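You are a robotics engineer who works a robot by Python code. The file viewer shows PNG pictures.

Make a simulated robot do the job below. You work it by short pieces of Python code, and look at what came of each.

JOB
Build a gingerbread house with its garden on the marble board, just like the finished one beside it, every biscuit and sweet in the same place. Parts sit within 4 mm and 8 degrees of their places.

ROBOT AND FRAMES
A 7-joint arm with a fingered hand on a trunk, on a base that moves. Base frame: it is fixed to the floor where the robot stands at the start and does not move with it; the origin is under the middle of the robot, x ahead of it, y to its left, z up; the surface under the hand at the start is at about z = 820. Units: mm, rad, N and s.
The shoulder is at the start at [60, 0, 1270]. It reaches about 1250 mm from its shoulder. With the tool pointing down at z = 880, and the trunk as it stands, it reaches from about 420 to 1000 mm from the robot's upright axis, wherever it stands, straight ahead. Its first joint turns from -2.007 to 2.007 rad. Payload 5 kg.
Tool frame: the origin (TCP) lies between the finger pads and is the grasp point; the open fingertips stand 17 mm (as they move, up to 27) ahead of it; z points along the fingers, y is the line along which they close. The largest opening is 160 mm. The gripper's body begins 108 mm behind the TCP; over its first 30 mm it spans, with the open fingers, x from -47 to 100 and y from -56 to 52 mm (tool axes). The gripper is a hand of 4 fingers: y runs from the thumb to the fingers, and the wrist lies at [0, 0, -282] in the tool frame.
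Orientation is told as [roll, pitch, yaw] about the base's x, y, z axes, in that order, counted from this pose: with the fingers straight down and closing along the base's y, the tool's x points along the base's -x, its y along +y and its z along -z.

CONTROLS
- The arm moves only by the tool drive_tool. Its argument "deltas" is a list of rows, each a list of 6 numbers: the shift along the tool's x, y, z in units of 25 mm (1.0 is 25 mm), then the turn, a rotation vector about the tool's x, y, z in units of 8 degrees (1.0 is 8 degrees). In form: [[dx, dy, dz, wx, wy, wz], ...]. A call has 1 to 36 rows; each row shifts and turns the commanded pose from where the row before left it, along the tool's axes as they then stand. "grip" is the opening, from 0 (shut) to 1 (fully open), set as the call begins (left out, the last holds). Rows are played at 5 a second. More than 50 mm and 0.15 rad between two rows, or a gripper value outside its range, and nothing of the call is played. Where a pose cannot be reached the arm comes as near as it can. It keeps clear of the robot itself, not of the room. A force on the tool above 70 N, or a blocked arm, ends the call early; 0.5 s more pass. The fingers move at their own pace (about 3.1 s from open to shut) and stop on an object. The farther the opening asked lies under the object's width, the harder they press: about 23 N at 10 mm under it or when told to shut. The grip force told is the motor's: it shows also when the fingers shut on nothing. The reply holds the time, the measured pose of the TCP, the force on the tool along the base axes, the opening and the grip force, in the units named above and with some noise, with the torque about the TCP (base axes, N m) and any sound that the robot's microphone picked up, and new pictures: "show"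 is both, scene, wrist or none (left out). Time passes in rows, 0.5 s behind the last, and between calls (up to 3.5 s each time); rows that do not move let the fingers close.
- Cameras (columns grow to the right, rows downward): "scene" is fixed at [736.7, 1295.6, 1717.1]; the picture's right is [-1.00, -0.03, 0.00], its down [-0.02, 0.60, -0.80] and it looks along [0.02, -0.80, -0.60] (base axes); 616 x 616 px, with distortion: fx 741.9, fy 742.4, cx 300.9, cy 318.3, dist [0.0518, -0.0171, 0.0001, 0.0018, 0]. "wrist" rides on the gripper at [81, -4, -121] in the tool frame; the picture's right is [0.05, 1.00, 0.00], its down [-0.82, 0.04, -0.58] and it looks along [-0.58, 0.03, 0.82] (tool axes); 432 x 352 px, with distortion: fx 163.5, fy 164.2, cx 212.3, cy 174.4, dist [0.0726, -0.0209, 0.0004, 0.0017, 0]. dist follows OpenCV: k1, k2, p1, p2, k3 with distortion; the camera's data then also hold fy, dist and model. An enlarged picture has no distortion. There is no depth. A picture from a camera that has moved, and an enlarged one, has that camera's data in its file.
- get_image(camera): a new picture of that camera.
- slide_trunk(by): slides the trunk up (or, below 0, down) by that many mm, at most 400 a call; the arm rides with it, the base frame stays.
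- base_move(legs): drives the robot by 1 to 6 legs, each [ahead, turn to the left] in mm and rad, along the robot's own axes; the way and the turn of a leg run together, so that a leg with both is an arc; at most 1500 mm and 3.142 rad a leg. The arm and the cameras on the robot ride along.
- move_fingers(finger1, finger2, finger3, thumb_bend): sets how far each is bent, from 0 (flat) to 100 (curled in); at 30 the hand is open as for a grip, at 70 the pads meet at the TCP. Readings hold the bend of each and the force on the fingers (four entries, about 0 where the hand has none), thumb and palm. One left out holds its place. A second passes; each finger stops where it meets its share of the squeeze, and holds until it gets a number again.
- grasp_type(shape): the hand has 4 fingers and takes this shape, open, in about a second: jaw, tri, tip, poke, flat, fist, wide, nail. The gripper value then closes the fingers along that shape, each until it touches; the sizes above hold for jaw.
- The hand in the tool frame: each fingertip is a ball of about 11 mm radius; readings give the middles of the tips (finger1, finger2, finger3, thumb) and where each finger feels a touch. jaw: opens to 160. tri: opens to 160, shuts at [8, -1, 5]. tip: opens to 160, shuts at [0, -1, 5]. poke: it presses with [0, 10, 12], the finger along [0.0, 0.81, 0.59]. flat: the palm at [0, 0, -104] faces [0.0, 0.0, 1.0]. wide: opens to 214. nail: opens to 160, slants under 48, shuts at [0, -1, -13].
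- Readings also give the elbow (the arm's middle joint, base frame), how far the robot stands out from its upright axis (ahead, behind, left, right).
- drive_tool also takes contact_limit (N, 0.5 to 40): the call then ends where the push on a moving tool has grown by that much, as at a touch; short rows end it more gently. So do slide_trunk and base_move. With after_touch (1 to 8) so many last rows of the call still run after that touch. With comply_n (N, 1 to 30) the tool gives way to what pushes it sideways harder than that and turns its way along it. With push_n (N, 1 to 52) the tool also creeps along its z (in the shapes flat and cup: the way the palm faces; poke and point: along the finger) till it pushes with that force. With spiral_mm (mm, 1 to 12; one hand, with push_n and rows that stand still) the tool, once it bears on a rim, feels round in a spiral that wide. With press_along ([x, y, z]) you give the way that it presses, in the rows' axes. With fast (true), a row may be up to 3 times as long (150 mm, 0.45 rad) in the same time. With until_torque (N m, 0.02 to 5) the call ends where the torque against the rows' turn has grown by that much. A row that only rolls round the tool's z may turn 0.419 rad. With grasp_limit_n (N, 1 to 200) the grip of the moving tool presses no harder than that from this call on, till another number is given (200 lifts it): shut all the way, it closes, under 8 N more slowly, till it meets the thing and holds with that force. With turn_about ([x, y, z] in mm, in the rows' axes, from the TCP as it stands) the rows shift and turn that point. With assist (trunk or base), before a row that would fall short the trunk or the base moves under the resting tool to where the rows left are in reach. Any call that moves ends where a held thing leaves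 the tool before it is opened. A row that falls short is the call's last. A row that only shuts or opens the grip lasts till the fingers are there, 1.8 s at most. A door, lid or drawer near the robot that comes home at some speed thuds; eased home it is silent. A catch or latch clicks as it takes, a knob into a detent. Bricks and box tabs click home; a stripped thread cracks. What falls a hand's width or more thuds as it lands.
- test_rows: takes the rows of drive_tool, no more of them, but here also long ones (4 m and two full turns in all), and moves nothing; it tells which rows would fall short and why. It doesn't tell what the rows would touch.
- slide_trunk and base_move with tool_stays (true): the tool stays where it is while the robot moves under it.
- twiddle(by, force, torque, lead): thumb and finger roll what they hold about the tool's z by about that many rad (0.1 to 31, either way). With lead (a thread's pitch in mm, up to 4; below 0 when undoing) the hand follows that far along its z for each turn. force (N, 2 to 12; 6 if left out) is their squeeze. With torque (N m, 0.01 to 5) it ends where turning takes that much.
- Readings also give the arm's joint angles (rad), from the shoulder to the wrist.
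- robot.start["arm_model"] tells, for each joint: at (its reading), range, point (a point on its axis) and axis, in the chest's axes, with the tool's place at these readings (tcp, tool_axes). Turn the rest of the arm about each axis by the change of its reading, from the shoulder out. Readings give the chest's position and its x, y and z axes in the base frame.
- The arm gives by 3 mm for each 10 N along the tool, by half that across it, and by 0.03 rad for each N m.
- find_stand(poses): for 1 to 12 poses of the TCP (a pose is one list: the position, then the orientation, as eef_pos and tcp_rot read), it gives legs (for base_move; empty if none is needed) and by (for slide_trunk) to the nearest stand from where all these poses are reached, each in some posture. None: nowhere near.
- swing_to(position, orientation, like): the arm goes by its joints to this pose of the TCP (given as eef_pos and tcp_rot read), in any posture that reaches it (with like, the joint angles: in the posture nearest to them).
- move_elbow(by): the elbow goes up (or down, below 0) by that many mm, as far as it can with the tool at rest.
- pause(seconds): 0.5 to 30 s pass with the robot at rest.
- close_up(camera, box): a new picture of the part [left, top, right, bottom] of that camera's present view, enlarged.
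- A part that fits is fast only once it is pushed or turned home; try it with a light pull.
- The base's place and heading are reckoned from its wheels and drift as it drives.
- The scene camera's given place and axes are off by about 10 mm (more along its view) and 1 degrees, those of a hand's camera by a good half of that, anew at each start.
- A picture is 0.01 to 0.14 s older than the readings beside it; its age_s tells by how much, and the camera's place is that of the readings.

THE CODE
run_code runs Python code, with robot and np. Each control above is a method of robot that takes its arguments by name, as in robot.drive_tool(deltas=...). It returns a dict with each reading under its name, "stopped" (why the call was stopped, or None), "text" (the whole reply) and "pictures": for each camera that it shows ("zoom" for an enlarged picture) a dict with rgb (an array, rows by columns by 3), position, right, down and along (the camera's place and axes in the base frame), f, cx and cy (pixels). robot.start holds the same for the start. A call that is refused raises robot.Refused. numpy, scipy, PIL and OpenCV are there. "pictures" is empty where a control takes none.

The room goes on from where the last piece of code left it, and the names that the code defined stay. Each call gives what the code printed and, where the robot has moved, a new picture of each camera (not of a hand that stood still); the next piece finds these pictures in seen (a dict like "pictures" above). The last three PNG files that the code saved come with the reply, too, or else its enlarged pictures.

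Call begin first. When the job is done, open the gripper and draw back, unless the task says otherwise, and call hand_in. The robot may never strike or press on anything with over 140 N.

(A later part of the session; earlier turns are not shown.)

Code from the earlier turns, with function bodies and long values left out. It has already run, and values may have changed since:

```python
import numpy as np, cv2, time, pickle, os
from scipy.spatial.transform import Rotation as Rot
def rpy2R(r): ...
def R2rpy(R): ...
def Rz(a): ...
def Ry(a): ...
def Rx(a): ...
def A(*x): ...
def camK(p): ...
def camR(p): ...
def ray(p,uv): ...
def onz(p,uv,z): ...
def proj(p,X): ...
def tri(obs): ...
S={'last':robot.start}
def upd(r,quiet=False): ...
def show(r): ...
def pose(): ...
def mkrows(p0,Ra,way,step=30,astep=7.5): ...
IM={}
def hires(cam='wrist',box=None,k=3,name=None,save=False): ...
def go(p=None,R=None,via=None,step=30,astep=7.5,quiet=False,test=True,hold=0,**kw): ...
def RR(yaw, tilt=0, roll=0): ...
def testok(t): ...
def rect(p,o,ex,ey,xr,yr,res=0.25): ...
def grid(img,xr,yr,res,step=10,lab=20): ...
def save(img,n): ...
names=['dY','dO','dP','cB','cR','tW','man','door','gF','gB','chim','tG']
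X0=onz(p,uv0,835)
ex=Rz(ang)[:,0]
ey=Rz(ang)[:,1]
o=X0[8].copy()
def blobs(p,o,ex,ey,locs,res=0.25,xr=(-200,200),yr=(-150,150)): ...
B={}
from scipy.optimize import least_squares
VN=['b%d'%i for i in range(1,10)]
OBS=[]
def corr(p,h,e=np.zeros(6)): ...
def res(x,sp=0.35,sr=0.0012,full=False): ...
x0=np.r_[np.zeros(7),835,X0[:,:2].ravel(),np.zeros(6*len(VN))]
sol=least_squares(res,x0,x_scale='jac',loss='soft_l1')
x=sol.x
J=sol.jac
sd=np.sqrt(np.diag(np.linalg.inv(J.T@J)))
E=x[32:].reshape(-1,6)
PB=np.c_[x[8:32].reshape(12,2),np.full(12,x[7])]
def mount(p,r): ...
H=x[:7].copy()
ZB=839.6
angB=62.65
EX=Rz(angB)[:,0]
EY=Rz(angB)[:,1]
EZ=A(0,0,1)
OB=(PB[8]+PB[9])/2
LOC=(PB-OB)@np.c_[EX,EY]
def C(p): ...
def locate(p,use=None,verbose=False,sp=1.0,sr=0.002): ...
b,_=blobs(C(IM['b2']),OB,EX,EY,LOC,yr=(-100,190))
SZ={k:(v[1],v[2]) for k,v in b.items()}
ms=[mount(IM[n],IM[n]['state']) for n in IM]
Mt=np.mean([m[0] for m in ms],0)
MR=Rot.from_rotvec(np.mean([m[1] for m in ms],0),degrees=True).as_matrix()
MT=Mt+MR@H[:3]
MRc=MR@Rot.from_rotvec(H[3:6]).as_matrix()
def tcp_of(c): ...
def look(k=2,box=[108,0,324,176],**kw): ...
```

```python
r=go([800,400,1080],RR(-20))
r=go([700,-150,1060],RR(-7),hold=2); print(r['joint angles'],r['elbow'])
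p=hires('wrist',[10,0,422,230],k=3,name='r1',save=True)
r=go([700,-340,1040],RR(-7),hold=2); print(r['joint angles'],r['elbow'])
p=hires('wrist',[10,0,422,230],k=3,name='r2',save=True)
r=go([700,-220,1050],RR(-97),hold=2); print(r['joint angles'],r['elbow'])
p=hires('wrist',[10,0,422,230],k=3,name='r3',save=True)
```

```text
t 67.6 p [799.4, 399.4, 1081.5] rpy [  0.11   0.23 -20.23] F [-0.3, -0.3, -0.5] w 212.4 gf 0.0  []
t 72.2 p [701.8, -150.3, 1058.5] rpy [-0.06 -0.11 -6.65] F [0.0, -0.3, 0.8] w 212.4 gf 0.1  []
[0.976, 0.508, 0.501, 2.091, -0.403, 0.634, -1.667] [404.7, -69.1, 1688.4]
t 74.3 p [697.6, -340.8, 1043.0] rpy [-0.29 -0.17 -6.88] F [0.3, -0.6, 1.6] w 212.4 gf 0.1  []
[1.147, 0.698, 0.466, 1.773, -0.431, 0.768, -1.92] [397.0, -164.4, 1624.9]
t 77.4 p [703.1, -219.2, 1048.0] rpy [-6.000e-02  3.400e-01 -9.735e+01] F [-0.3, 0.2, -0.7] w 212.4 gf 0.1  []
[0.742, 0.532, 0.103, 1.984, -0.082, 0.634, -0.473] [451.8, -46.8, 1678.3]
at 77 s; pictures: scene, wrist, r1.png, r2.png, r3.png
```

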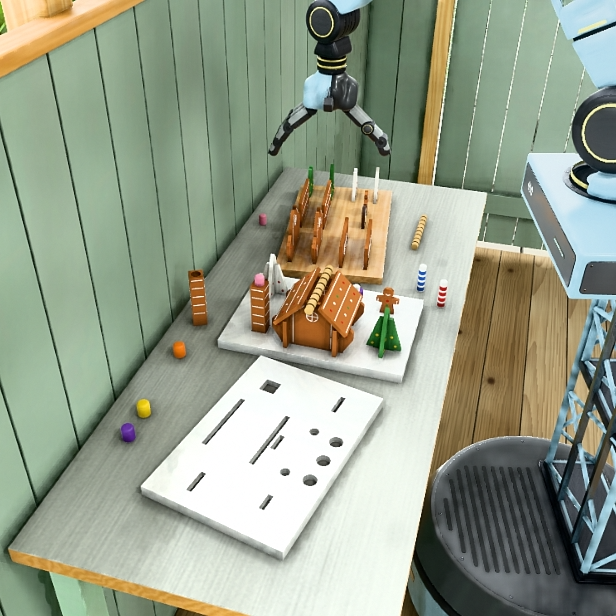

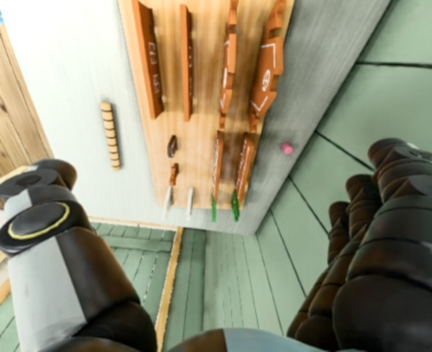

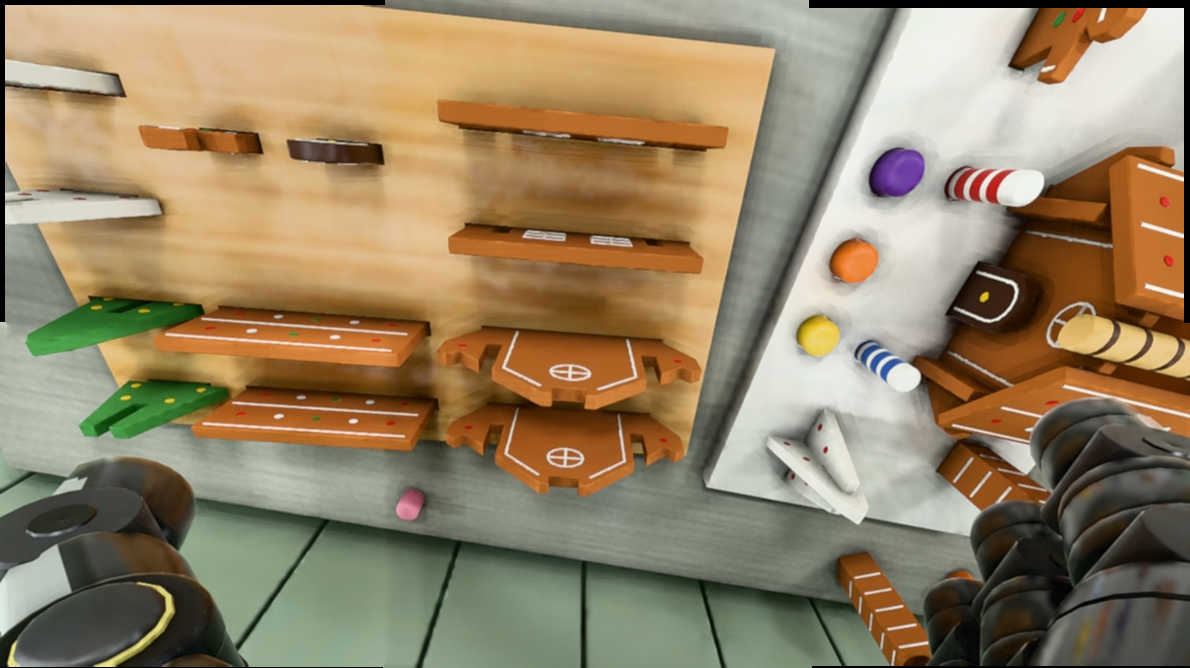

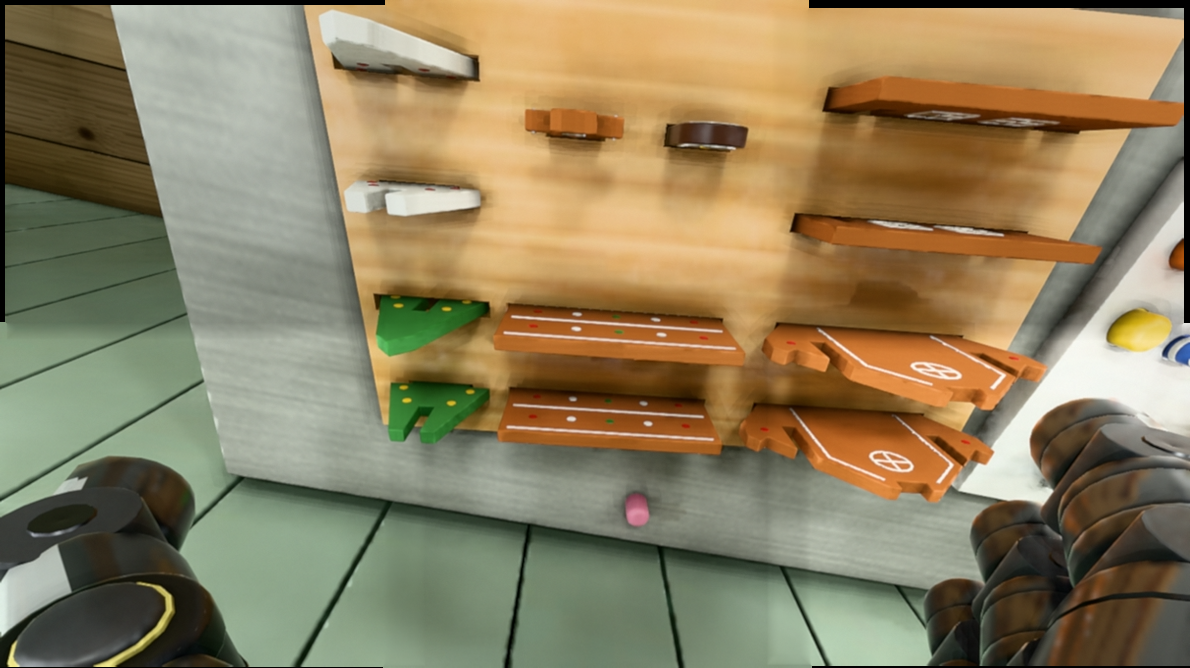

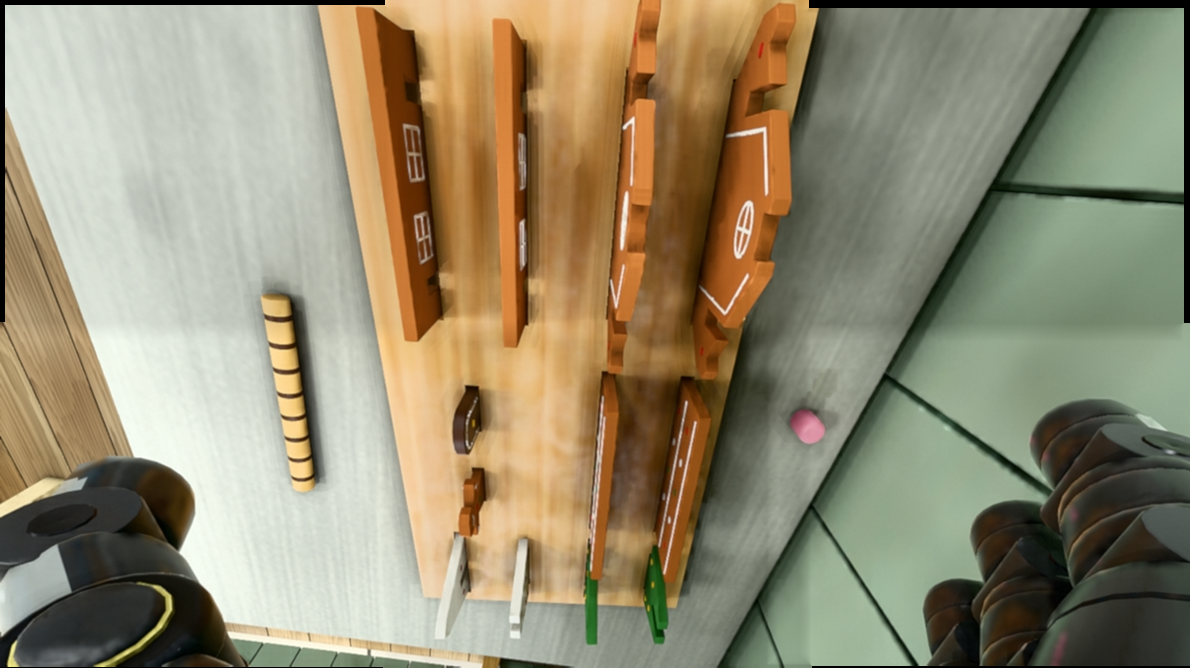

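```python
r=go([620,-160,1040],RR(-7,20),hold=2); print(r['joint angles'],r['elbow'])
p=hires('wrist',[40,20,392,230],k=4,name='r4',save=True)
r=go([600,-360,1030],RR(-7,20),hold=2); print(r['joint angles'],r['elbow'])
p=hires('wrist',[40,20,392,230],k=4,name='r5',save=True)
r=go([690,-400,1030],RR(-97,-10),hold=2); print(r['joint angles'],r['elbow'])
p=hires('wrist',[40,0,392,230],k=3,name='r6',save=True)
```

```text
t 80.5 p [620.6, -159.9, 1041.4] rpy [ -0.29 -20.11  -6.53] F [-0.1, -0.4, 0.1] w 212.4 gf 0.0  []
[1.401, 0.438, 0.684, 2.435, -0.565, 0.096, -1.714] [301.2, -84.8, 1710.8]
t 82.6 p [600.2, -359.4, 1029.9] rpy [ -0.11 -19.94  -7.22] F [-0.5, 0.4, 0.6] w 212.4 gf 0.2  []
[1.717, 0.724, 0.82, 2.07, -0.62, 0.382, -1.99] [214.5, -205.0, 1623.9]
t 86.0 p [688.8, -399.3, 1031.5] rpy [ -0.17  10.2  -96.77] F [0.4, -0.5, 0.5] w 212.4 gf 0.1  []
[1.136, 0.808, 0.326, 1.546, -0.138, 0.949, -0.695] [409.4, -200.9, 1583.3]
at 86 s; pictures: scene, wrist, r4.png, r5.png, r6.png
```

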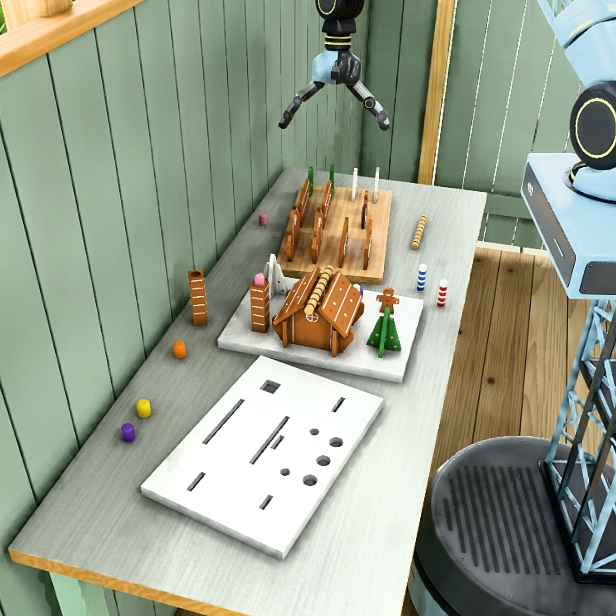

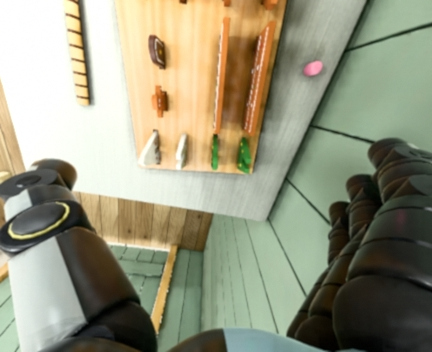

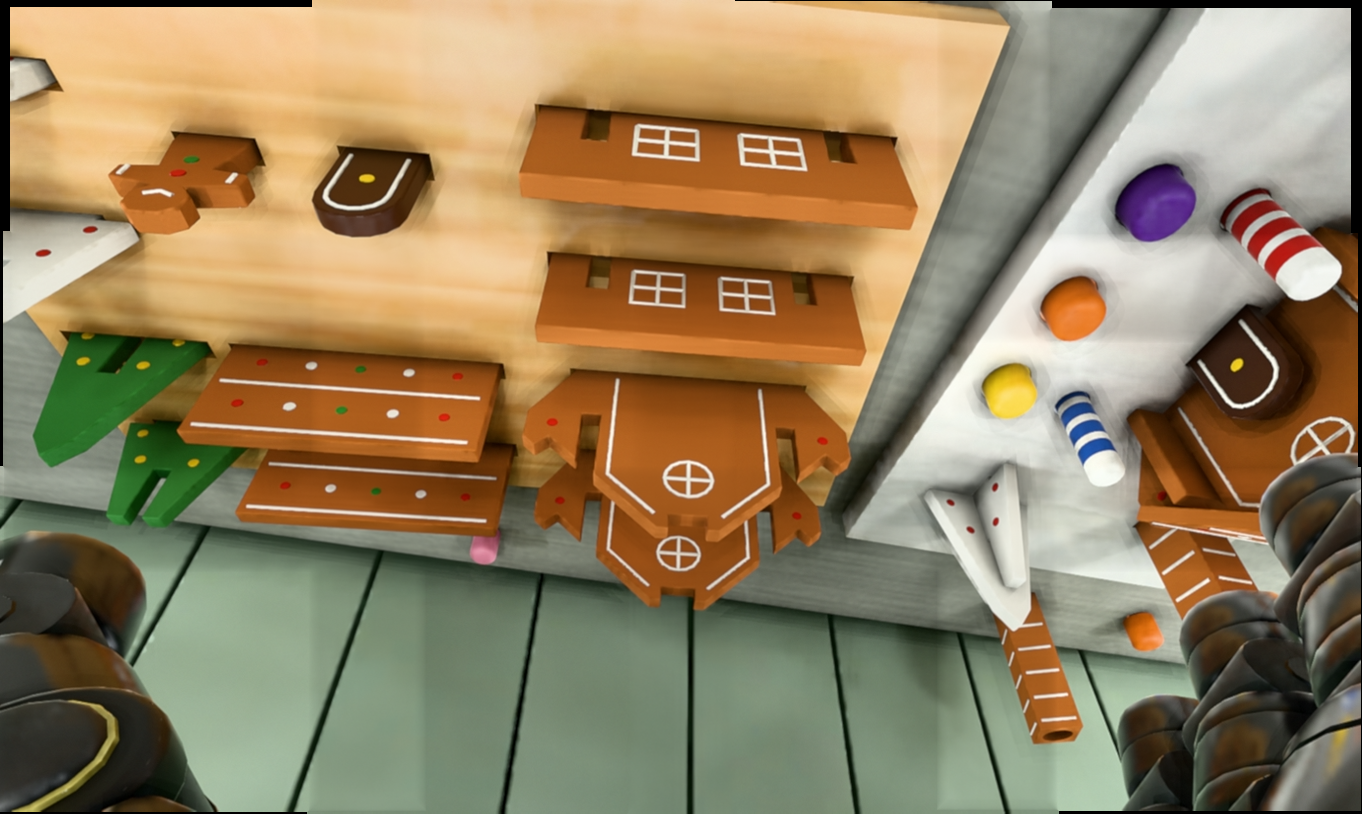

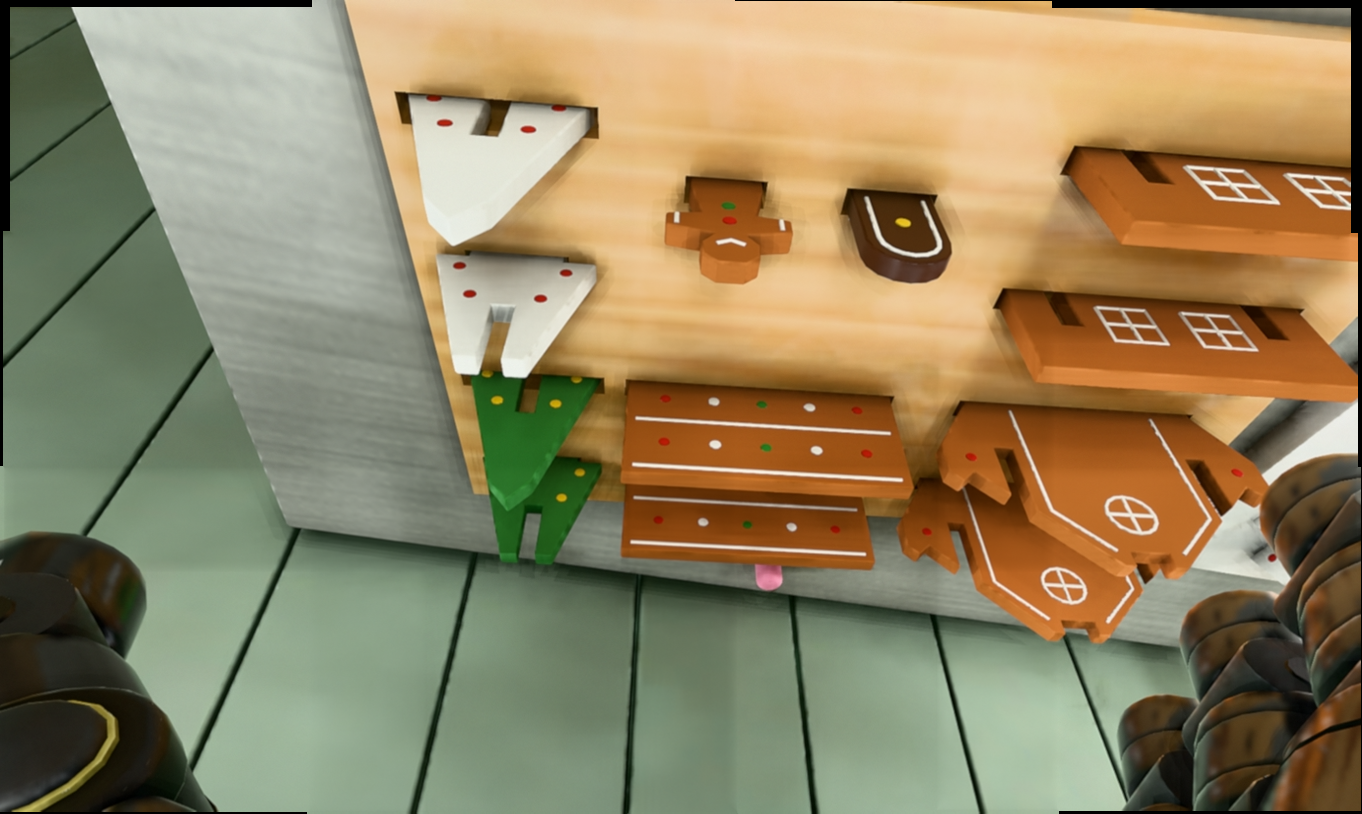

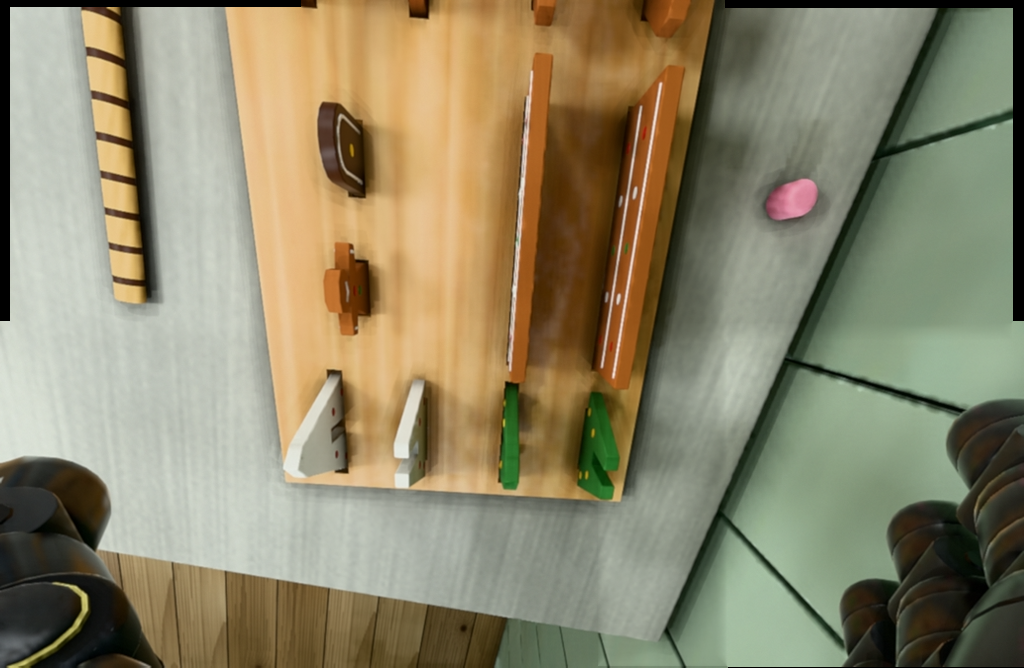

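```python
def dot(p,uv,rad=9):
    im=p['rgb'].astype(np.float32); u,v=int(round(uv[0])),int(round(uv[1]))
    w=im[v-rad:v+rad+1,u-rad:u+rad+1]
    c=im[v-1:v+2,u-1:u+2].reshape(-1,3).mean(0)
    bg=np.median(np.r_[w[0],w[-1],w[:,0],w[:,-1]],0)
    a=((w-bg)@(c-bg))/((c-bg)@(c-bg))
    n,lab=cv2.connectedComponents((a>0.5).astype(np.uint8))
    m=cv2.dilate((lab==lab[rad,rad]).astype(np.uint8),np.ones((3,3)))*np.clip(a,0,1)
    yy,xx=np.mgrid[-rad:rad+1,-rad:rad+1]
    return A(u+(xx*m).sum()/m.sum(),v+(yy*m).sum()/m.sum())
T={
'c_nl':dict(r1=(775,48),r4=(1009,25)),
'c_fr':dict(r2=(383,423),r5=(475,493),r3=(677,607),r6=(621,500)),
'c_nr':dict(r3=(424,597),r6=(286,482)),
'd_g3r':dict(r1=(462,350),r2=(791,344),r4=(552,422),r5=(971,457)),
'd_g3l':dict(r1=(679,361),r2=(1013,358),r4=(822,441),r5=(1236,473)),
'd_g4r':dict(r1=(468,427),r2=(764,429),r4=(560,500),r5=(927,532)),
'd_g4l':dict(r1=(664,439),r2=(966,441),r4=(797,516),r3=(761,49)),
'd_r3a':dict(r1=(210,328),r2=(533,326),r4=(237,403),r5=(664,441)),
'd_r3b':dict(r1=(377,340),r2=(704,338),r4=(444,417),r5=(866,453)),
'd_r3c':dict(r1=(251,331),r2=(576,329),r4=(289,406),r5=(715,444)),
'd_r3d':dict(r1=(278,317),r2=(576,314),r4=(311,366),r5=(714,401)),
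'd_r3e':dict(r1=(354,322),r2=(655,319),r4=(409,372),r5=(809,407)),
'd_r4a':dict(r1=(240,413),r2=(533,416),r4=(285,485),r5=(658,519),r6=(611,346)),
'd_r4b':dict(r1=(391,424),r2=(686,426),r4=(465,496),r5=(835,529),r6=(645,131)),
'd_r4c':dict(r1=(278,416),r2=(571,419),r4=(330,488),r5=(703,522),r6=(618,299)),
'd_r4d':dict(r1=(353,421),r2=(648,424),r4=(420,494),r5=(791,527),r6=(635,193)),
'd_g3t':dict(r1=(142,312),r2=(446,309),r4=(143,365),r5=(556,404)),
'd_g3u':dict(r1=(96,308),r2=(398,306),r4=(83,361),r5=(497,400)),
'd_g4t':dict(r1=(175,400),r2=(451,403),r4=(193,463),r5=(561,497)),
'd_door':dict(r4=(367,178),r5=(903,223),r3=(472,423),r6=(352,150)),
'd_man':dict(r4=(191,159),r5=(728,205)),
'd_w2':dict(r4=(90,229),r5=(566,273)),
'd_w2b':dict(r4=(43,253),r5=(540,298)),
}
def obsof(k,d,cams): return [(cams[n],dot(IM[n],uv,12 if n in('r4','r5') else 9) if k.startswith('d_') else A(uv)) for n,uv in d.items()]
cams={n:C(IM[n]) for n in IM}
for k,d in T.items():
    X,e=tri(obsof(k,d,cams)); print(k,X.round(1),e)
```

```text
c_nl [582.6 -47.7 835.9] [1.1, 1.1]
c_fr [ 767.6 -496.   836.6] [1.1, 0.1, 0.6, 1.2]
c_nr [ 528.5 -464.7  837.8] [0.5, 0.5]
d_g3r [ 713.8 -227.6  876.9] [1.6, 0.4, 2.0, 0.7]
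d_g3l [729.8 -96.3 877.4] [1.3, 0.8, 1.1, 0.4]
d_g4r [ 767.2 -235.   877.6] [1.2, 0.8, 1.3, 0.5]
d_g4l [ 783.9 -103.7  877.9] [1.3, 1.2, 1.1, 0.8]
d_r3a [ 693.2 -374.   879.7] [1.1, 1.1, 1.4, 0.5]
d_r3b [ 706.  -278.2  879.5] [1.4, 1.0, 1.7, 0.4]
d_r3c [ 696.1 -350.1  880. ] [0.9, 1.0, 1.3, 0.5]
d_r3d [ 696.2 -350.1  849. ] [1.0, 1.0, 1.2, 0.6]
d_r3e [ 702.4 -302.3  849.1] [1.0, 1.1, 1.3, 0.4]
d_r4a [ 747.5 -380.8  880.2] [1.0, 1.2, 1.4, 0.2, 0.8]
d_r4b [ 760.3 -285.   879.6] [2.3, 1.4, 1.9, 0.6, 1.4]
d_r4c [ 750.8 -357.   880.3] [0.9, 1.2, 1.6, 0.1, 1.2]
d_r4d [ 757.1 -309.2  880.4] [0.9, 1.1, 1.6, 0.1, 1.1]
d_g3t [ 686.2 -426.7  857.7] [1.0, 1.0, 1.3, 0.6]
d_g3u [ 682.5 -454.6  857.9] [0.8, 1.0, 1.2, 0.6]
d_g4t [ 742.  -434.4  866.8] [1.2, 0.5, 1.9, 0.7]
d_door [ 613.6 -279.7  855.6] [4.0, 3.0, 2.9, 3.7]
d_man [ 599.9 -343.2  859. ] [0.5, 0.5]
d_w2 [ 626.2 -409.9  850. ] [0.5, 0.5]
d_w2b [ 625.2 -417.8  870. ] [0.5, 0.5]
at 86 s; pictures: none, as the robot has not moved
```

```python
T['d_door']=dict(r4=(367,178),r5=(903,223))
def bundle(T,views,sp=0.6,sr=0.0012,verbose=True,fixed={}):
    keys=list(T); ob=[]
    for ki,k in enumerate(keys):
        for n,uv in T[k].items():
            ob.append((views.index(n),ki,dot(IM[n],uv,12 if IM[n]['f']>600 else 9) if k.startswith('d_') else A(uv),0.35 if k.startswith('d_') else 1.0))
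    P0=np.array([tri(obsof(k,T[k],{n:C(IM[n]) for n in views}))[0] for k in keys])
    nv=len(views)
    def f(x,full=False):
        E=x[:6*nv].reshape(-1,6); P=x[6*nv:].reshape(-1,3); r=[]
        for vi,n in enumerate(views):
            o_=[q for q in ob if q[0]==vi]
            r.append(((proj(corr(IM[n],H,E[vi]),P[[q[1] for q in o_]])-np.array([q[2] for q in o_]))/np.array([q[3] for q in o_])[:,None]).ravel())
        r=np.concatenate(r)
        if full: return r
        return np.r_[r,(E[:,:3]/sp).ravel(),(E[:,3:]/sr).ravel()]
    s=least_squares(f,np.r_[np.zeros(6*nv),P0.ravel()],x_scale='jac',loss='soft_l1')
    E=s.x[:6*nv].reshape(-1,6)
    if verbose: print('rms',np.sqrt(np.mean(f(s.x,True)**2)).round(2),'max',np.abs(f(s.x,True)).max().round(1)); print(np.c_[E[:,:3],E[:,3:]*1000].round(1))
    return dict(zip(keys,s.x[6*nv:].reshape(-1,3))),{n:corr(IM[n],H,E[i]) for i,n in enumerate(views)}
PR,CR=bundle(T,['r1','r2','r3','r4','r5','r6'])
for a,b in [('c_nr','c_nl'),('d_g3r','d_g3l'),('d_g4r','d_g4l'),('d_r3a','d_r3b'),('d_r4a','d_r4b'),('d_g3u','d_g3l')]:
    d=PR[b]-PR[a]; print(a,b,np.degrees(np.arctan2(d[1],d[0])).round(2),np.linalg.norm(d).round(2))
angR=82.6
UX=Rz(angR)[:,0]; UY=Rz(angR)[:,1]; OR=PR['c_nr'].copy(); OR[2]=0
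for k,v in PR.items(): print(k,v.round(1),((v-OR)@np.c_[UX,UY,EZ]).round(1))
```

```text
rms 1.4 max 14.4
[[ 0.1 -1.   0.1 -0.2 -0.8 -0.3]
 [-0.9  0.4 -0.2  0.8  0.4  0.4]
 [ 0.5  0.   0.   0.1 -0.5  0. ]
 [ 0.7  1.2  0.2 -0.3 -0.1  0.7]
 [-0.4  0.1  0.4  0.1  0.2  0.4]
 [-0.1 -0.7 -0.6 -1.   0.4  0.1]]
c_nr c_nl 82.51 421.61
d_g3r d_g3l 82.66 131.91
d_g4r d_g4l 82.62 132.13
d_r3a d_r3b 82.45 96.41
d_r4a d_r4b 82.39 96.37
d_g3u d_g3l 82.53 360.97
c_nl [583.  -48.2 837.5] [ 4.216e+02 -7.000e-01  8.375e+02]
c_fr [ 767.5 -496.1  836.3] [   1.1 -241.4  836.3]
c_nr [ 528.  -466.2  836.1] [  0.    0.  836.1]
d_g3r [ 712.3 -227.3  878.3] [ 260.6 -151.9  878.3]
d_g3l [729.1 -96.5 878.5] [ 392.5 -151.8  878.5]
d_g4r [ 766.6 -234.7  878.5] [ 260.3 -206.7  878.5]
d_g4l [ 783.6 -103.6  878.8] [ 392.4 -206.7  878.8]
d_r3a [ 693.  -373.4  880.5] [ 113.2 -151.6  880.5]
d_r3b [ 705.6 -277.9  880.3] [ 209.6 -151.9  880.3]
d_r3c [ 695.8 -349.5  880.8] [ 137.3 -151.4  880.8]
d_r3d [ 695.9 -349.6  849.9] [ 137.3 -151.4  849.9]
d_r3e [ 702.  -301.9  850. ] [ 185.3 -151.4  850. ]
d_r4a [ 747.3 -380.6  880.7] [ 113.1 -206.4  880.7]
d_r4b [ 760.  -285.1  880.4] [ 209.5 -206.8  880.4]
d_r4c [ 750.6 -356.8  880.7] [ 137.1 -206.6  880.7]
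d_r4d [ 756.8 -309.1  880.8] [ 185.3 -206.6  880.8]
d_g3t [ 685.9 -426.   858.6] [  60.2 -151.4  858.6]
d_g3u [ 682.3 -453.8  858.7] [  32.1 -151.3  858.7]
d_g4t [ 741.4 -433.5  867.7] [  59.9 -207.3  867.7]
d_door [ 609.2 -278.4  860.9] [196.6 -56.3 860.9]
d_man [ 600.9 -343.1  857.5] [131.5 -56.4 857.5]
d_w2 [ 627.5 -410.3  848.3] [ 68.2 -91.4 848.3]
d_w2b [ 626.5 -418.3  868.4] [ 60.1 -91.5 868.4]
at 86 s; pictures: none, as the robot has not moved
```

```python
angR=82.55
UX=Rz(angR)[:,0]; UY=Rz(angR)[:,1]
def face(c,v,xr,zr,res=0.2): return grid(rect(c,OR+v*UY,UX,EZ,xr,zr,res),xr,zr,res,step=10,lab=10)
a=face(CR['r4'],-152,(230,420),(820,960),0.2); save(a,'f1')
a=face(CR['r4'],-37,(240,410),(820,910),0.2); b=face(CR['r5'],-152,(80,250),(820,920),0.2); save(np.vstack([a,b]),'f2')
a=face(CR['r5'],-37,(0,100),(820,950),0.2); b=face(CR['r5'],-92,(0,100),(820,950),0.2); c=face(CR['r5'],-57,(100,220),(820,950),0.2); save(np.hstack([a,b,c]),'f3')
```

```text
at 86 s; pictures: f1.png, f2.png, f3.png
```

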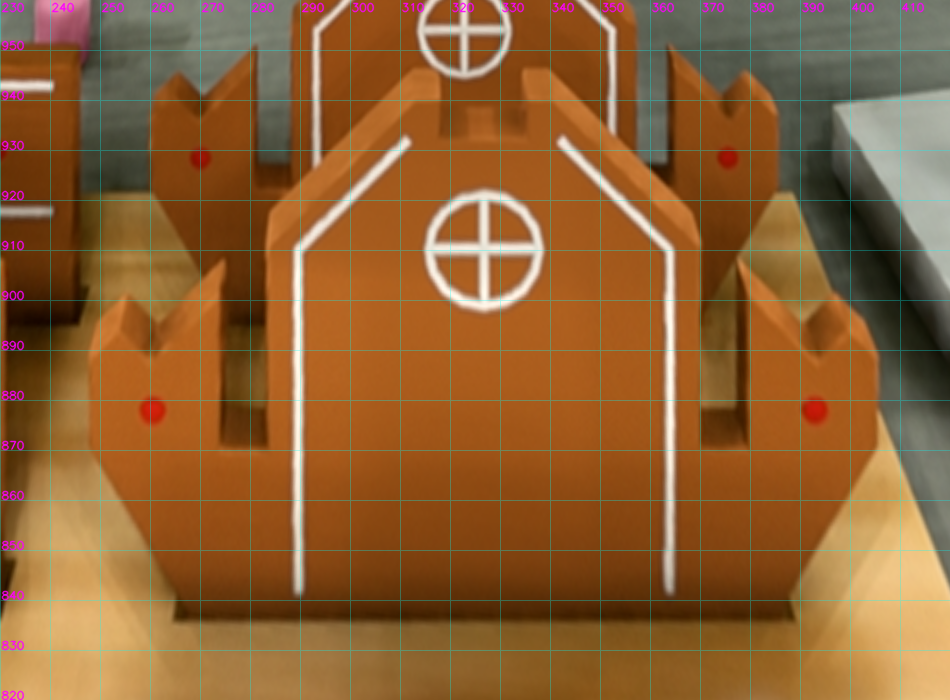

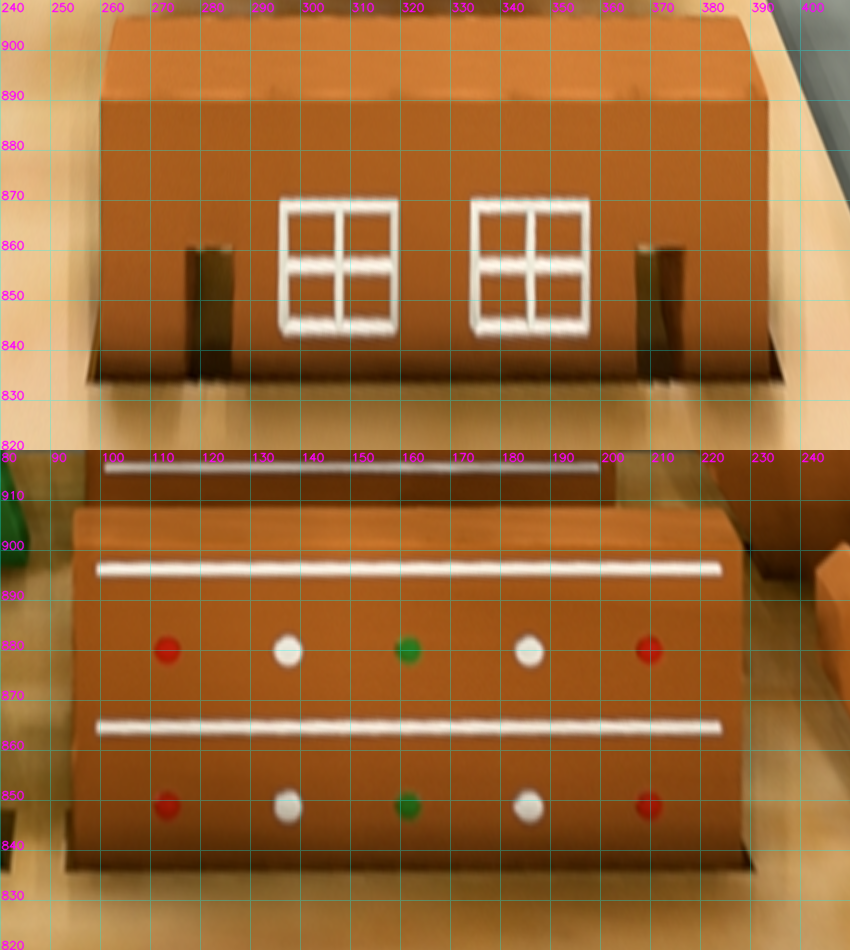

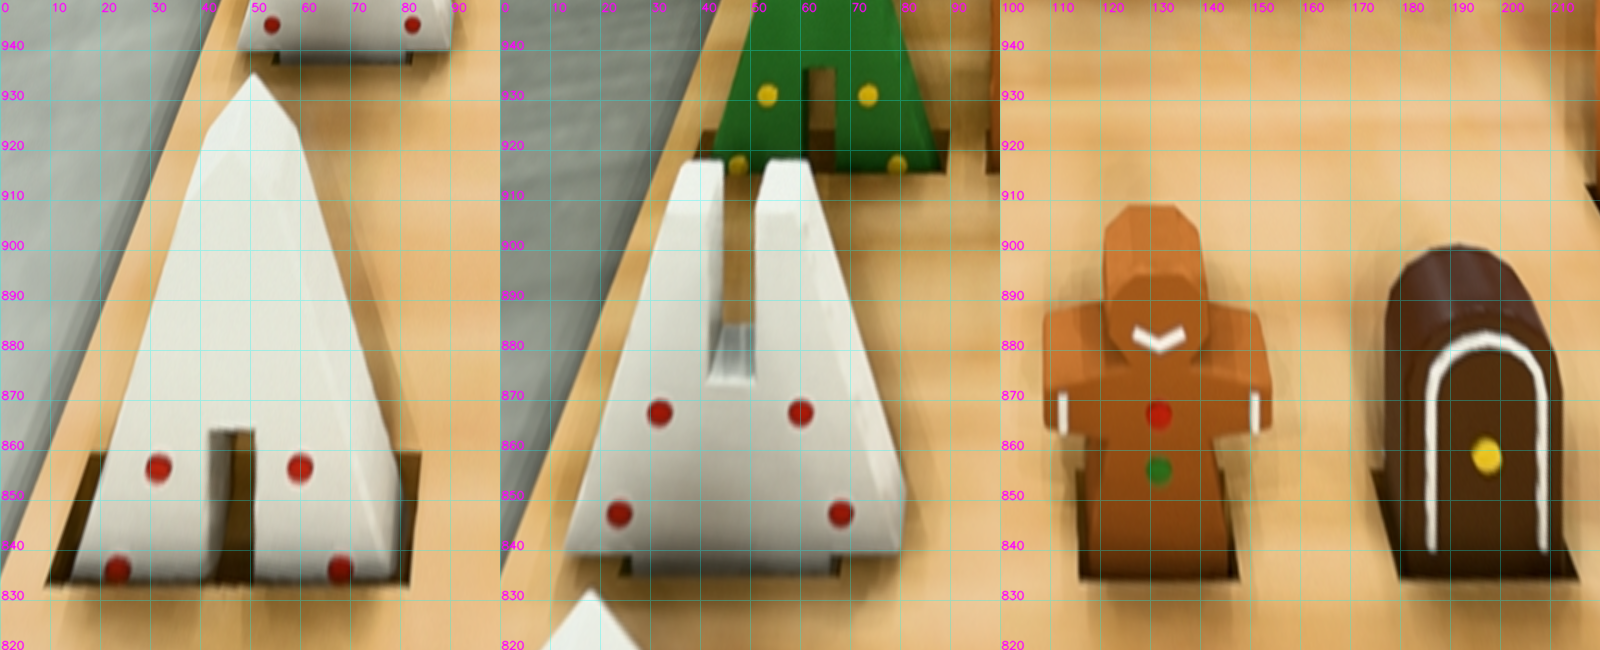

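```python
T2={
'c_bl':dict(m1=(525,547),m3=(436,478),m4=(653,353),b2=(349,582),b4=(354,629),b1=(858,574)),
'c_fl':dict(m1=(243,529),m2=(190,176),m3=(146,286),r1=(706,486),r4=(846,536)),
'c_br':dict(m3=(845,39),m4=(106,305),b4=(160,66),b1=(412,613),b7=(875,533)),
'd_a1':dict(m1=(374,260),m3=(536,52),r1=(1164,202)),
'd_a2':dict(m1=(422,265),m3=(574,97)),
'd_a3':dict(m1=(470,270),m3=(608,138),m4=(287,485)),
'd_a4':dict(m1=(517,273),m3=(641,176),m4=(282,456),b4=(35,305)),
'd_a5':dict(m1=(564,278),m3=(671,212),m4=(276,420),b4=(83,298)),
'd_b1':dict(m1=(368,318),m3=(507,97),r1=(1168,260),m2=(585,457)),
'd_b2':dict(m1=(418,322),m3=(547,142),m2=(578,491)),
'd_b3':dict(m1=(467,327),m3=(585,183),m4=(316,513)),
'd_b4':dict(m1=(515,331),m3=(619,221),m4=(312,483)),
'd_b5':dict(m1=(563,335),m3=(651,256),m4=(306,444),b4=(58,344)),
'd_c1':dict(m3=(407,244),m2=(463,459)),
'd_c2':dict(m1=(411,450),m3=(445,277),m2=(464,492),m4=(428,544)),
'd_c3':dict(m3=(482,309),m2=(464,520),m4=(429,517)),
'd_c4':dict(m1=(495,454),m3=(515,339),m2=(465,544),m4=(432,488)),
'd_c5':dict(m3=(547,366),m4=(434,453)),
'd_e2':dict(m3=(421,303),m2=(431,467)),
'd_e4':dict(m3=(485,357),m4=(466,469),m2=(436,513)),
'd_e5':dict(m3=(515,381),m4=(470,436)),
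'd_door':dict(m2=(518,371),r1=(984,297),r4=(1237,365)),
}
T3=dict(T); T3.update({'M'+k if not k.startswith('d_') else k+'M':v for k,v in T2.items()})
PM,CM=bundle(T3,['r1','r2','r3','r4','r5','r6','m1','m2','m3','m4','b1','b2','b4','b7'])
d=PM['Mc_br']-PM['Mc_bl']; d2=PM['Mc_fl']-PM['Mc_bl']; print(np.linalg.norm(d),np.linalg.norm(d2),np.degrees(np.arctan2(d[1],d[0])),np.degrees(np.arctan2(d2[1],d2[0]))-90)
# empty board corners in board axes
for n,uv in [('b4',[(297,87),(918,135),(833,530),(338,508)]),('b7',[(296,437),(789,514),(1009,98)])]:
    c=locate(IM[n]); print(((onz(c,uv,ZB)-OB)@np.c_[EX,EY]).round(1).tolist())
for k in PM:
    if 'M' in k: print(k,PM[k].round(1))
```

```text
rms 1.9 max 19.2
[[ 0.1 -0.9 -0.2 -0.6 -0.7 -0.3]
 [-1.   0.4 -0.3  0.7  0.5  0.5]
 [ 0.4  0.  -0.   0.2 -0.5  0. ]
 [ 0.6  1.1  0.1 -0.3  0.1  0.9]
 [-0.5  0.   0.3  0.1  0.3  0.4]
 [-0.2 -0.8 -0.7 -1.   0.5  0.1]
 [ 0.   0.3  0.   0.4 -0.4  0.2]
 [ 0.5 -0.2  0.3 -0.6 -0.2 -0.3]
 [-1.   1.2  0.5  0.6  0.5 -0.3]
 [ 0.4 -0.2  0.1  0.  -0.3  0.7]
 [-0.1  0.3  0.2  0.2  0.7  0.2]
 [-0.2 -0.3  0.1 -0.5  0.2 -0.5]
 [ 0.3 -0.5 -0.5 -0.2 -0.6  0.1]
 [ 0.1  0.1 -0.1  0.1 -0.2 -0. ]]
358.29732306716835 250.00721254643682 164.5719795019901 -195.2661306873203
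[[-179.5, 169.4], [179.9, 169.6], [180.8, -79.8], [-180.3, -79.8]]
[[179.6, 168.9], [-179.9, 169.6], [-180.0, -79.8]]
Mc_bl [916.2 180.8 840.5]
Mc_fl [850.4 -60.4 838.3]
Mc_br [570.8 276.1 838.5]
d_a1M [654.4 120.4 910. ]
d_a2M [660.8 143.5 910.4]
d_a3M [667.2 166.6 910.5]
d_a4M [673.6 189.8 910.7]
d_a5M [680.1 212.8 910.5]
d_b1M [675.5 114.5 931.9]
d_b2M [681.9 137.7 932.6]
d_b3M [688.3 160.7 932.5]
d_b4M [694.7 183.9 932.7]
d_b5M [701.3 207.  932.5]
d_c1M [744.3  95.5 925.4]
d_c2M [750.  118.6 932.5]
d_c3M [756.4 141.8 932.3]
d_c4M [762.7 165.  933.1]
d_c5M [769.3 188.1 932.6]
d_e2M [771.1 112.7 910.7]
d_e4M [784.  159.  910.6]
d_e5M [790.4 182.2 910.7]
d_doorM [705.5  90.2 861.9]
at 86 s; pictures: none, as the robot has not moved
```

```python
angM=164.65
MX=Rz(angM)[:,0]; MY=Rz(angM)[:,1]
OM=np.mean([PM['Mc_bl']+180*MX+80*MY,PM['Mc_br']-180*MX+80*MY,PM['Mc_fl']+180*MX-170*MY],0); OM[2]=ZB
for k in PM:
    if 'M' in k: print(k,((PM[k]-OM)@np.c_[MX,MY,EZ]).round(1))
def mloc(obs):
    X,e=tri([(CM[n],uv) for n,uv in obs.items()]); return ((X-OM)@np.c_[MX,MY,EZ]).round(1),e
print('roll front',mloc(dict(m2=(532,443),m1=(313,390),m3=(404,130))))
print('roll back',mloc(dict(m4=(368,416),m1=(604,413),m3=(638,354))))
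print('pink',mloc(dict(m1=(475,577),m2=(349,559),m3=(422,452),m4=(565,524))))
print('cane red top',mloc(dict(m1=(279,260),m2=(619,343),r1=(1028,188))))
print('cane blue top',mloc(dict(m1=(296,428),m2=(439,346),m3=(314,185),r1=(906,378))))
def mf(n,y,xr,zr,res=0.25,sx=1): return grid(rect(CM[n],OM+y*MY,MX,EZ,xr,zr,res),xr,zr,res,step=10,lab=20)
save(np.vstack([mf('m2',67,(-100,100),(-10,130)),mf('m4',-67,(-100,100),(-10,130))]),'f1')
save(np.hstack([mf('m2',-6,(-150,-70),(-10,150)),mf('m4',-34,(-150,-70),(-10,150)),mf('m2',111,(-170,-80),(-10,150)),mf('m2',109,(80,150),(-10,150))]),'f2')
xr=(-100,100); yr=(-100,100)
save(np.hstack([grid(rect(CM[n],OM+A(0,0,102),MX,MY,xr,yr,0.3),xr,yr,0.3) for n in('m1','m3')]),'f3')
```

```text
Mc_bl [-179.3  -79.8    0.9]
Mc_fl [-179.7  170.2   -1.3]
Mc_br [179.  -80.3  -1.1]
d_a1M [57.2 47.7 70.4]
d_a2M [57.1 23.7 70.8]
d_a3M [57.  -0.3 70.9]
d_a4M [ 57.1 -24.2  71.1]
d_a5M [ 56.9 -48.2  70.9]
d_b1M [35.2 47.8 92.3]
d_b2M [35.3 23.8 93. ]
d_b3M [35.1 -0.1 92.9]
d_b4M [ 35.1 -24.1  93.1]
d_b5M [ 34.9 -48.1  92.9]
d_c1M [-36.1  48.   85.8]
d_c2M [-35.5  24.1  92.9]
d_c3M [-35.5   0.1  92.7]
d_c4M [-35.5 -24.   93.5]
d_c5M [-35.7 -47.9  93. ]
d_e2M [-57.4  24.2  71.1]
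d_e4M [-57.6 -23.8  71. ]
d_e5M [-57.7 -47.9  71.1]
d_doorM [-0.1 63.3 22.3]
roll front (array([ -0.2,  74.4, 102.2]), [0.2, 0.5, 0.6])
roll back (array([ -0.2, -75.4, 104.2]), [0.8, 0.6, 0.7])
pink (array([-112.7,  -20.2,  113.2]), [0.3, 0.4, 0.3, 0.3])
cane red top (array([50.2, 99.9, 51.1]), [0.3, 0.9, 0.8])
cane blue top (array([-49.5, 100.9,  50.5]), [0.6, 0.4, 0.7, 0.1])
at 86 s; pictures: f1.png, f2.png, f3.png
```

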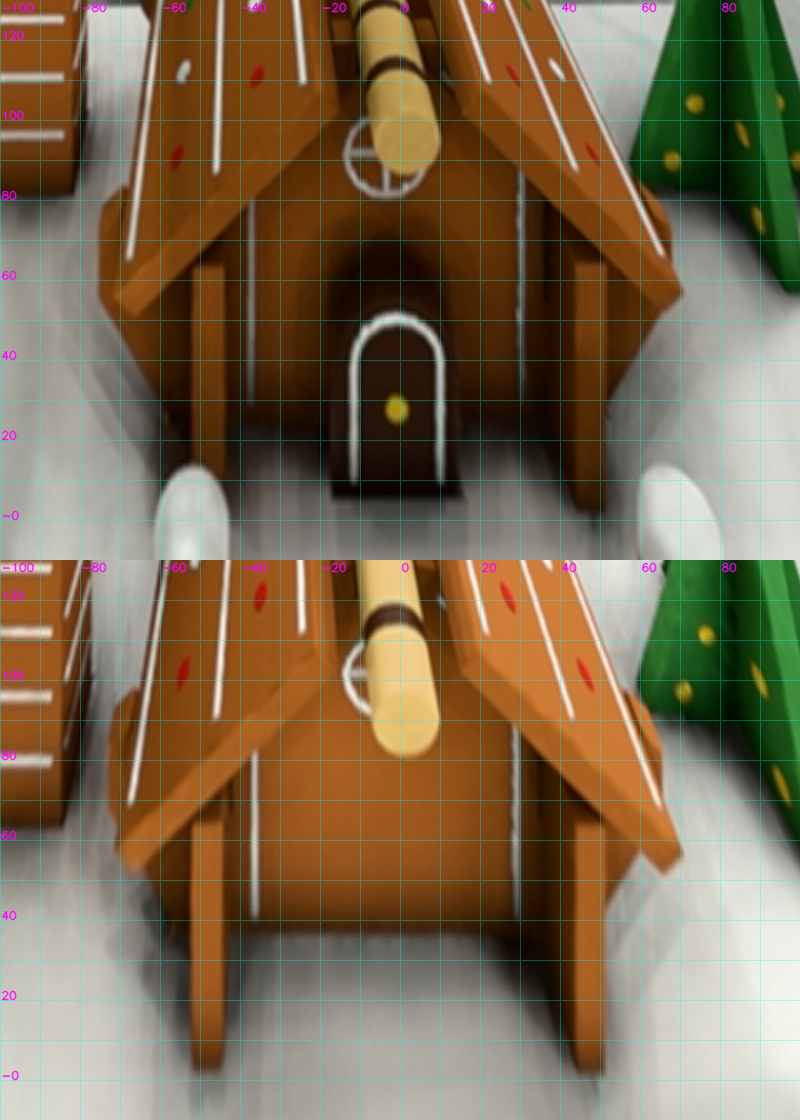

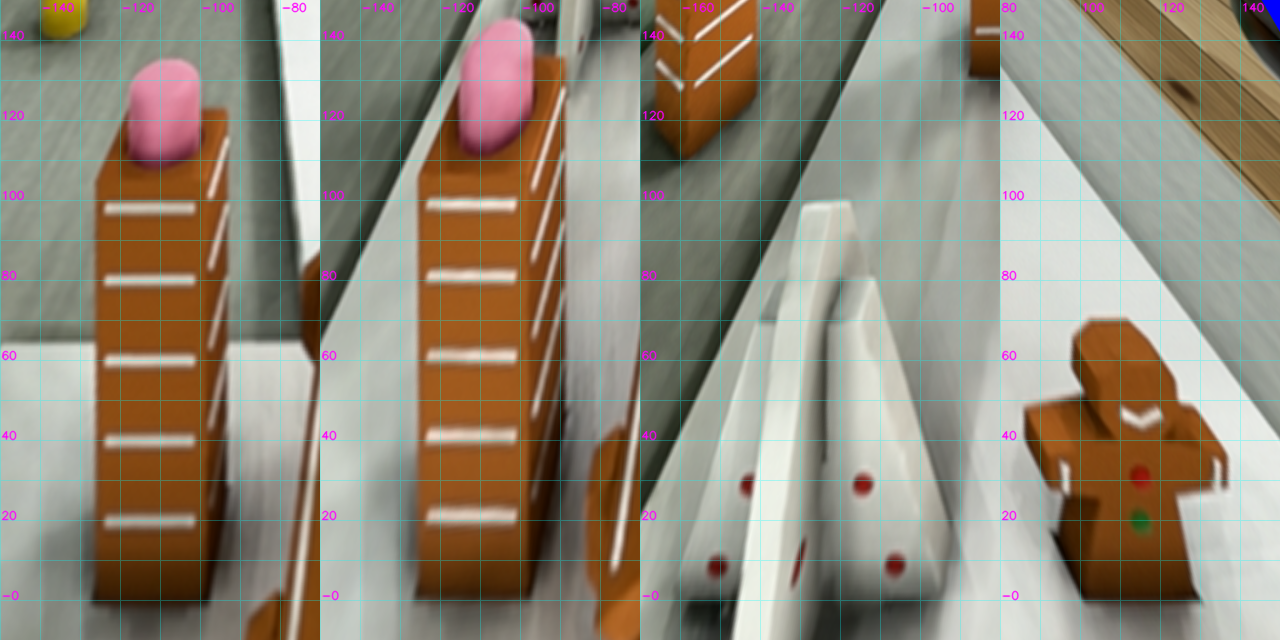

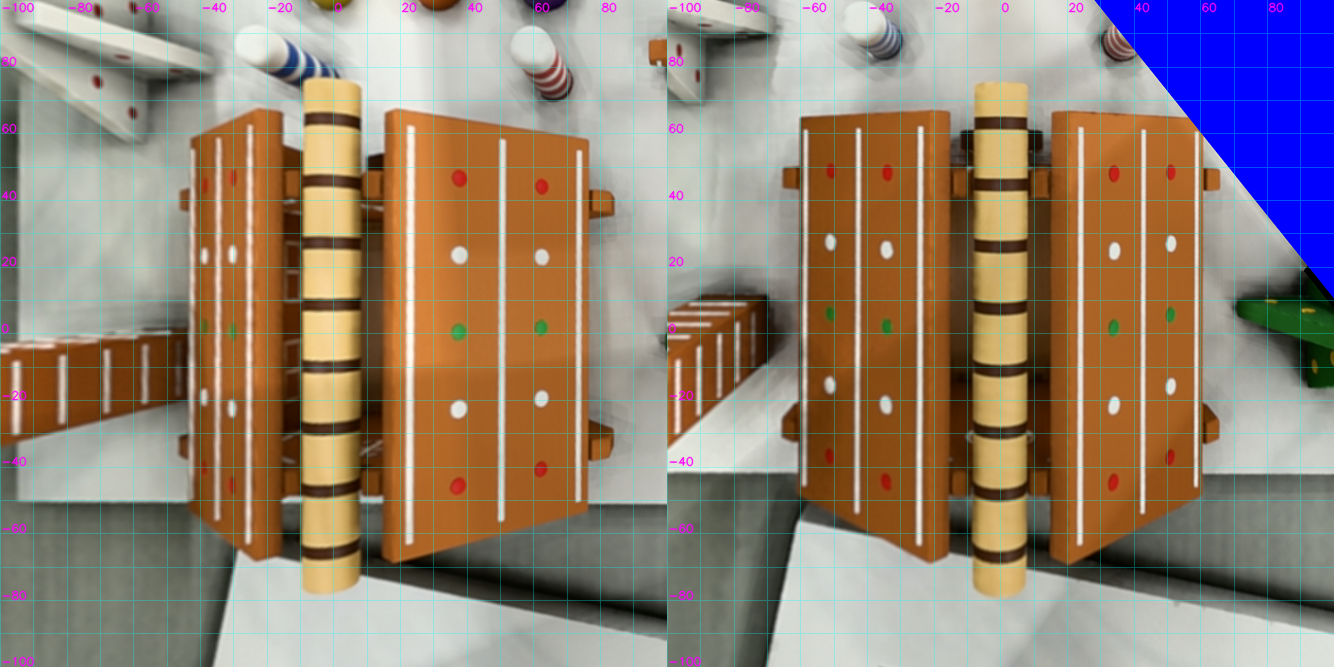

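```python
ps=hires('scene',[100,150,460,570],k=3,name='s1'); print(ps['rgb'].shape,ps['f'])
b,im=blobs(ps,OB,EX,EY,LOC,yr=(-100,190)); print({k:(v[0]-LOC[names.index(k)]).round(1).tolist() for k,v in b.items()})
save(ps['rgb'],'s1')
```

```text
(1256, 1081, 3) 2225.7
{'dO': [9.0, -7.4], 'dP': [8.2, -6.9], 'cR': [8.5, -6.4], 'man': [7.3, -5.7], 'door': [9.9, -6.5], 'gF': [9.9, -6.3], 'tG': [8.5, -4.2]}
at 86 s; pictures: s1.png
```

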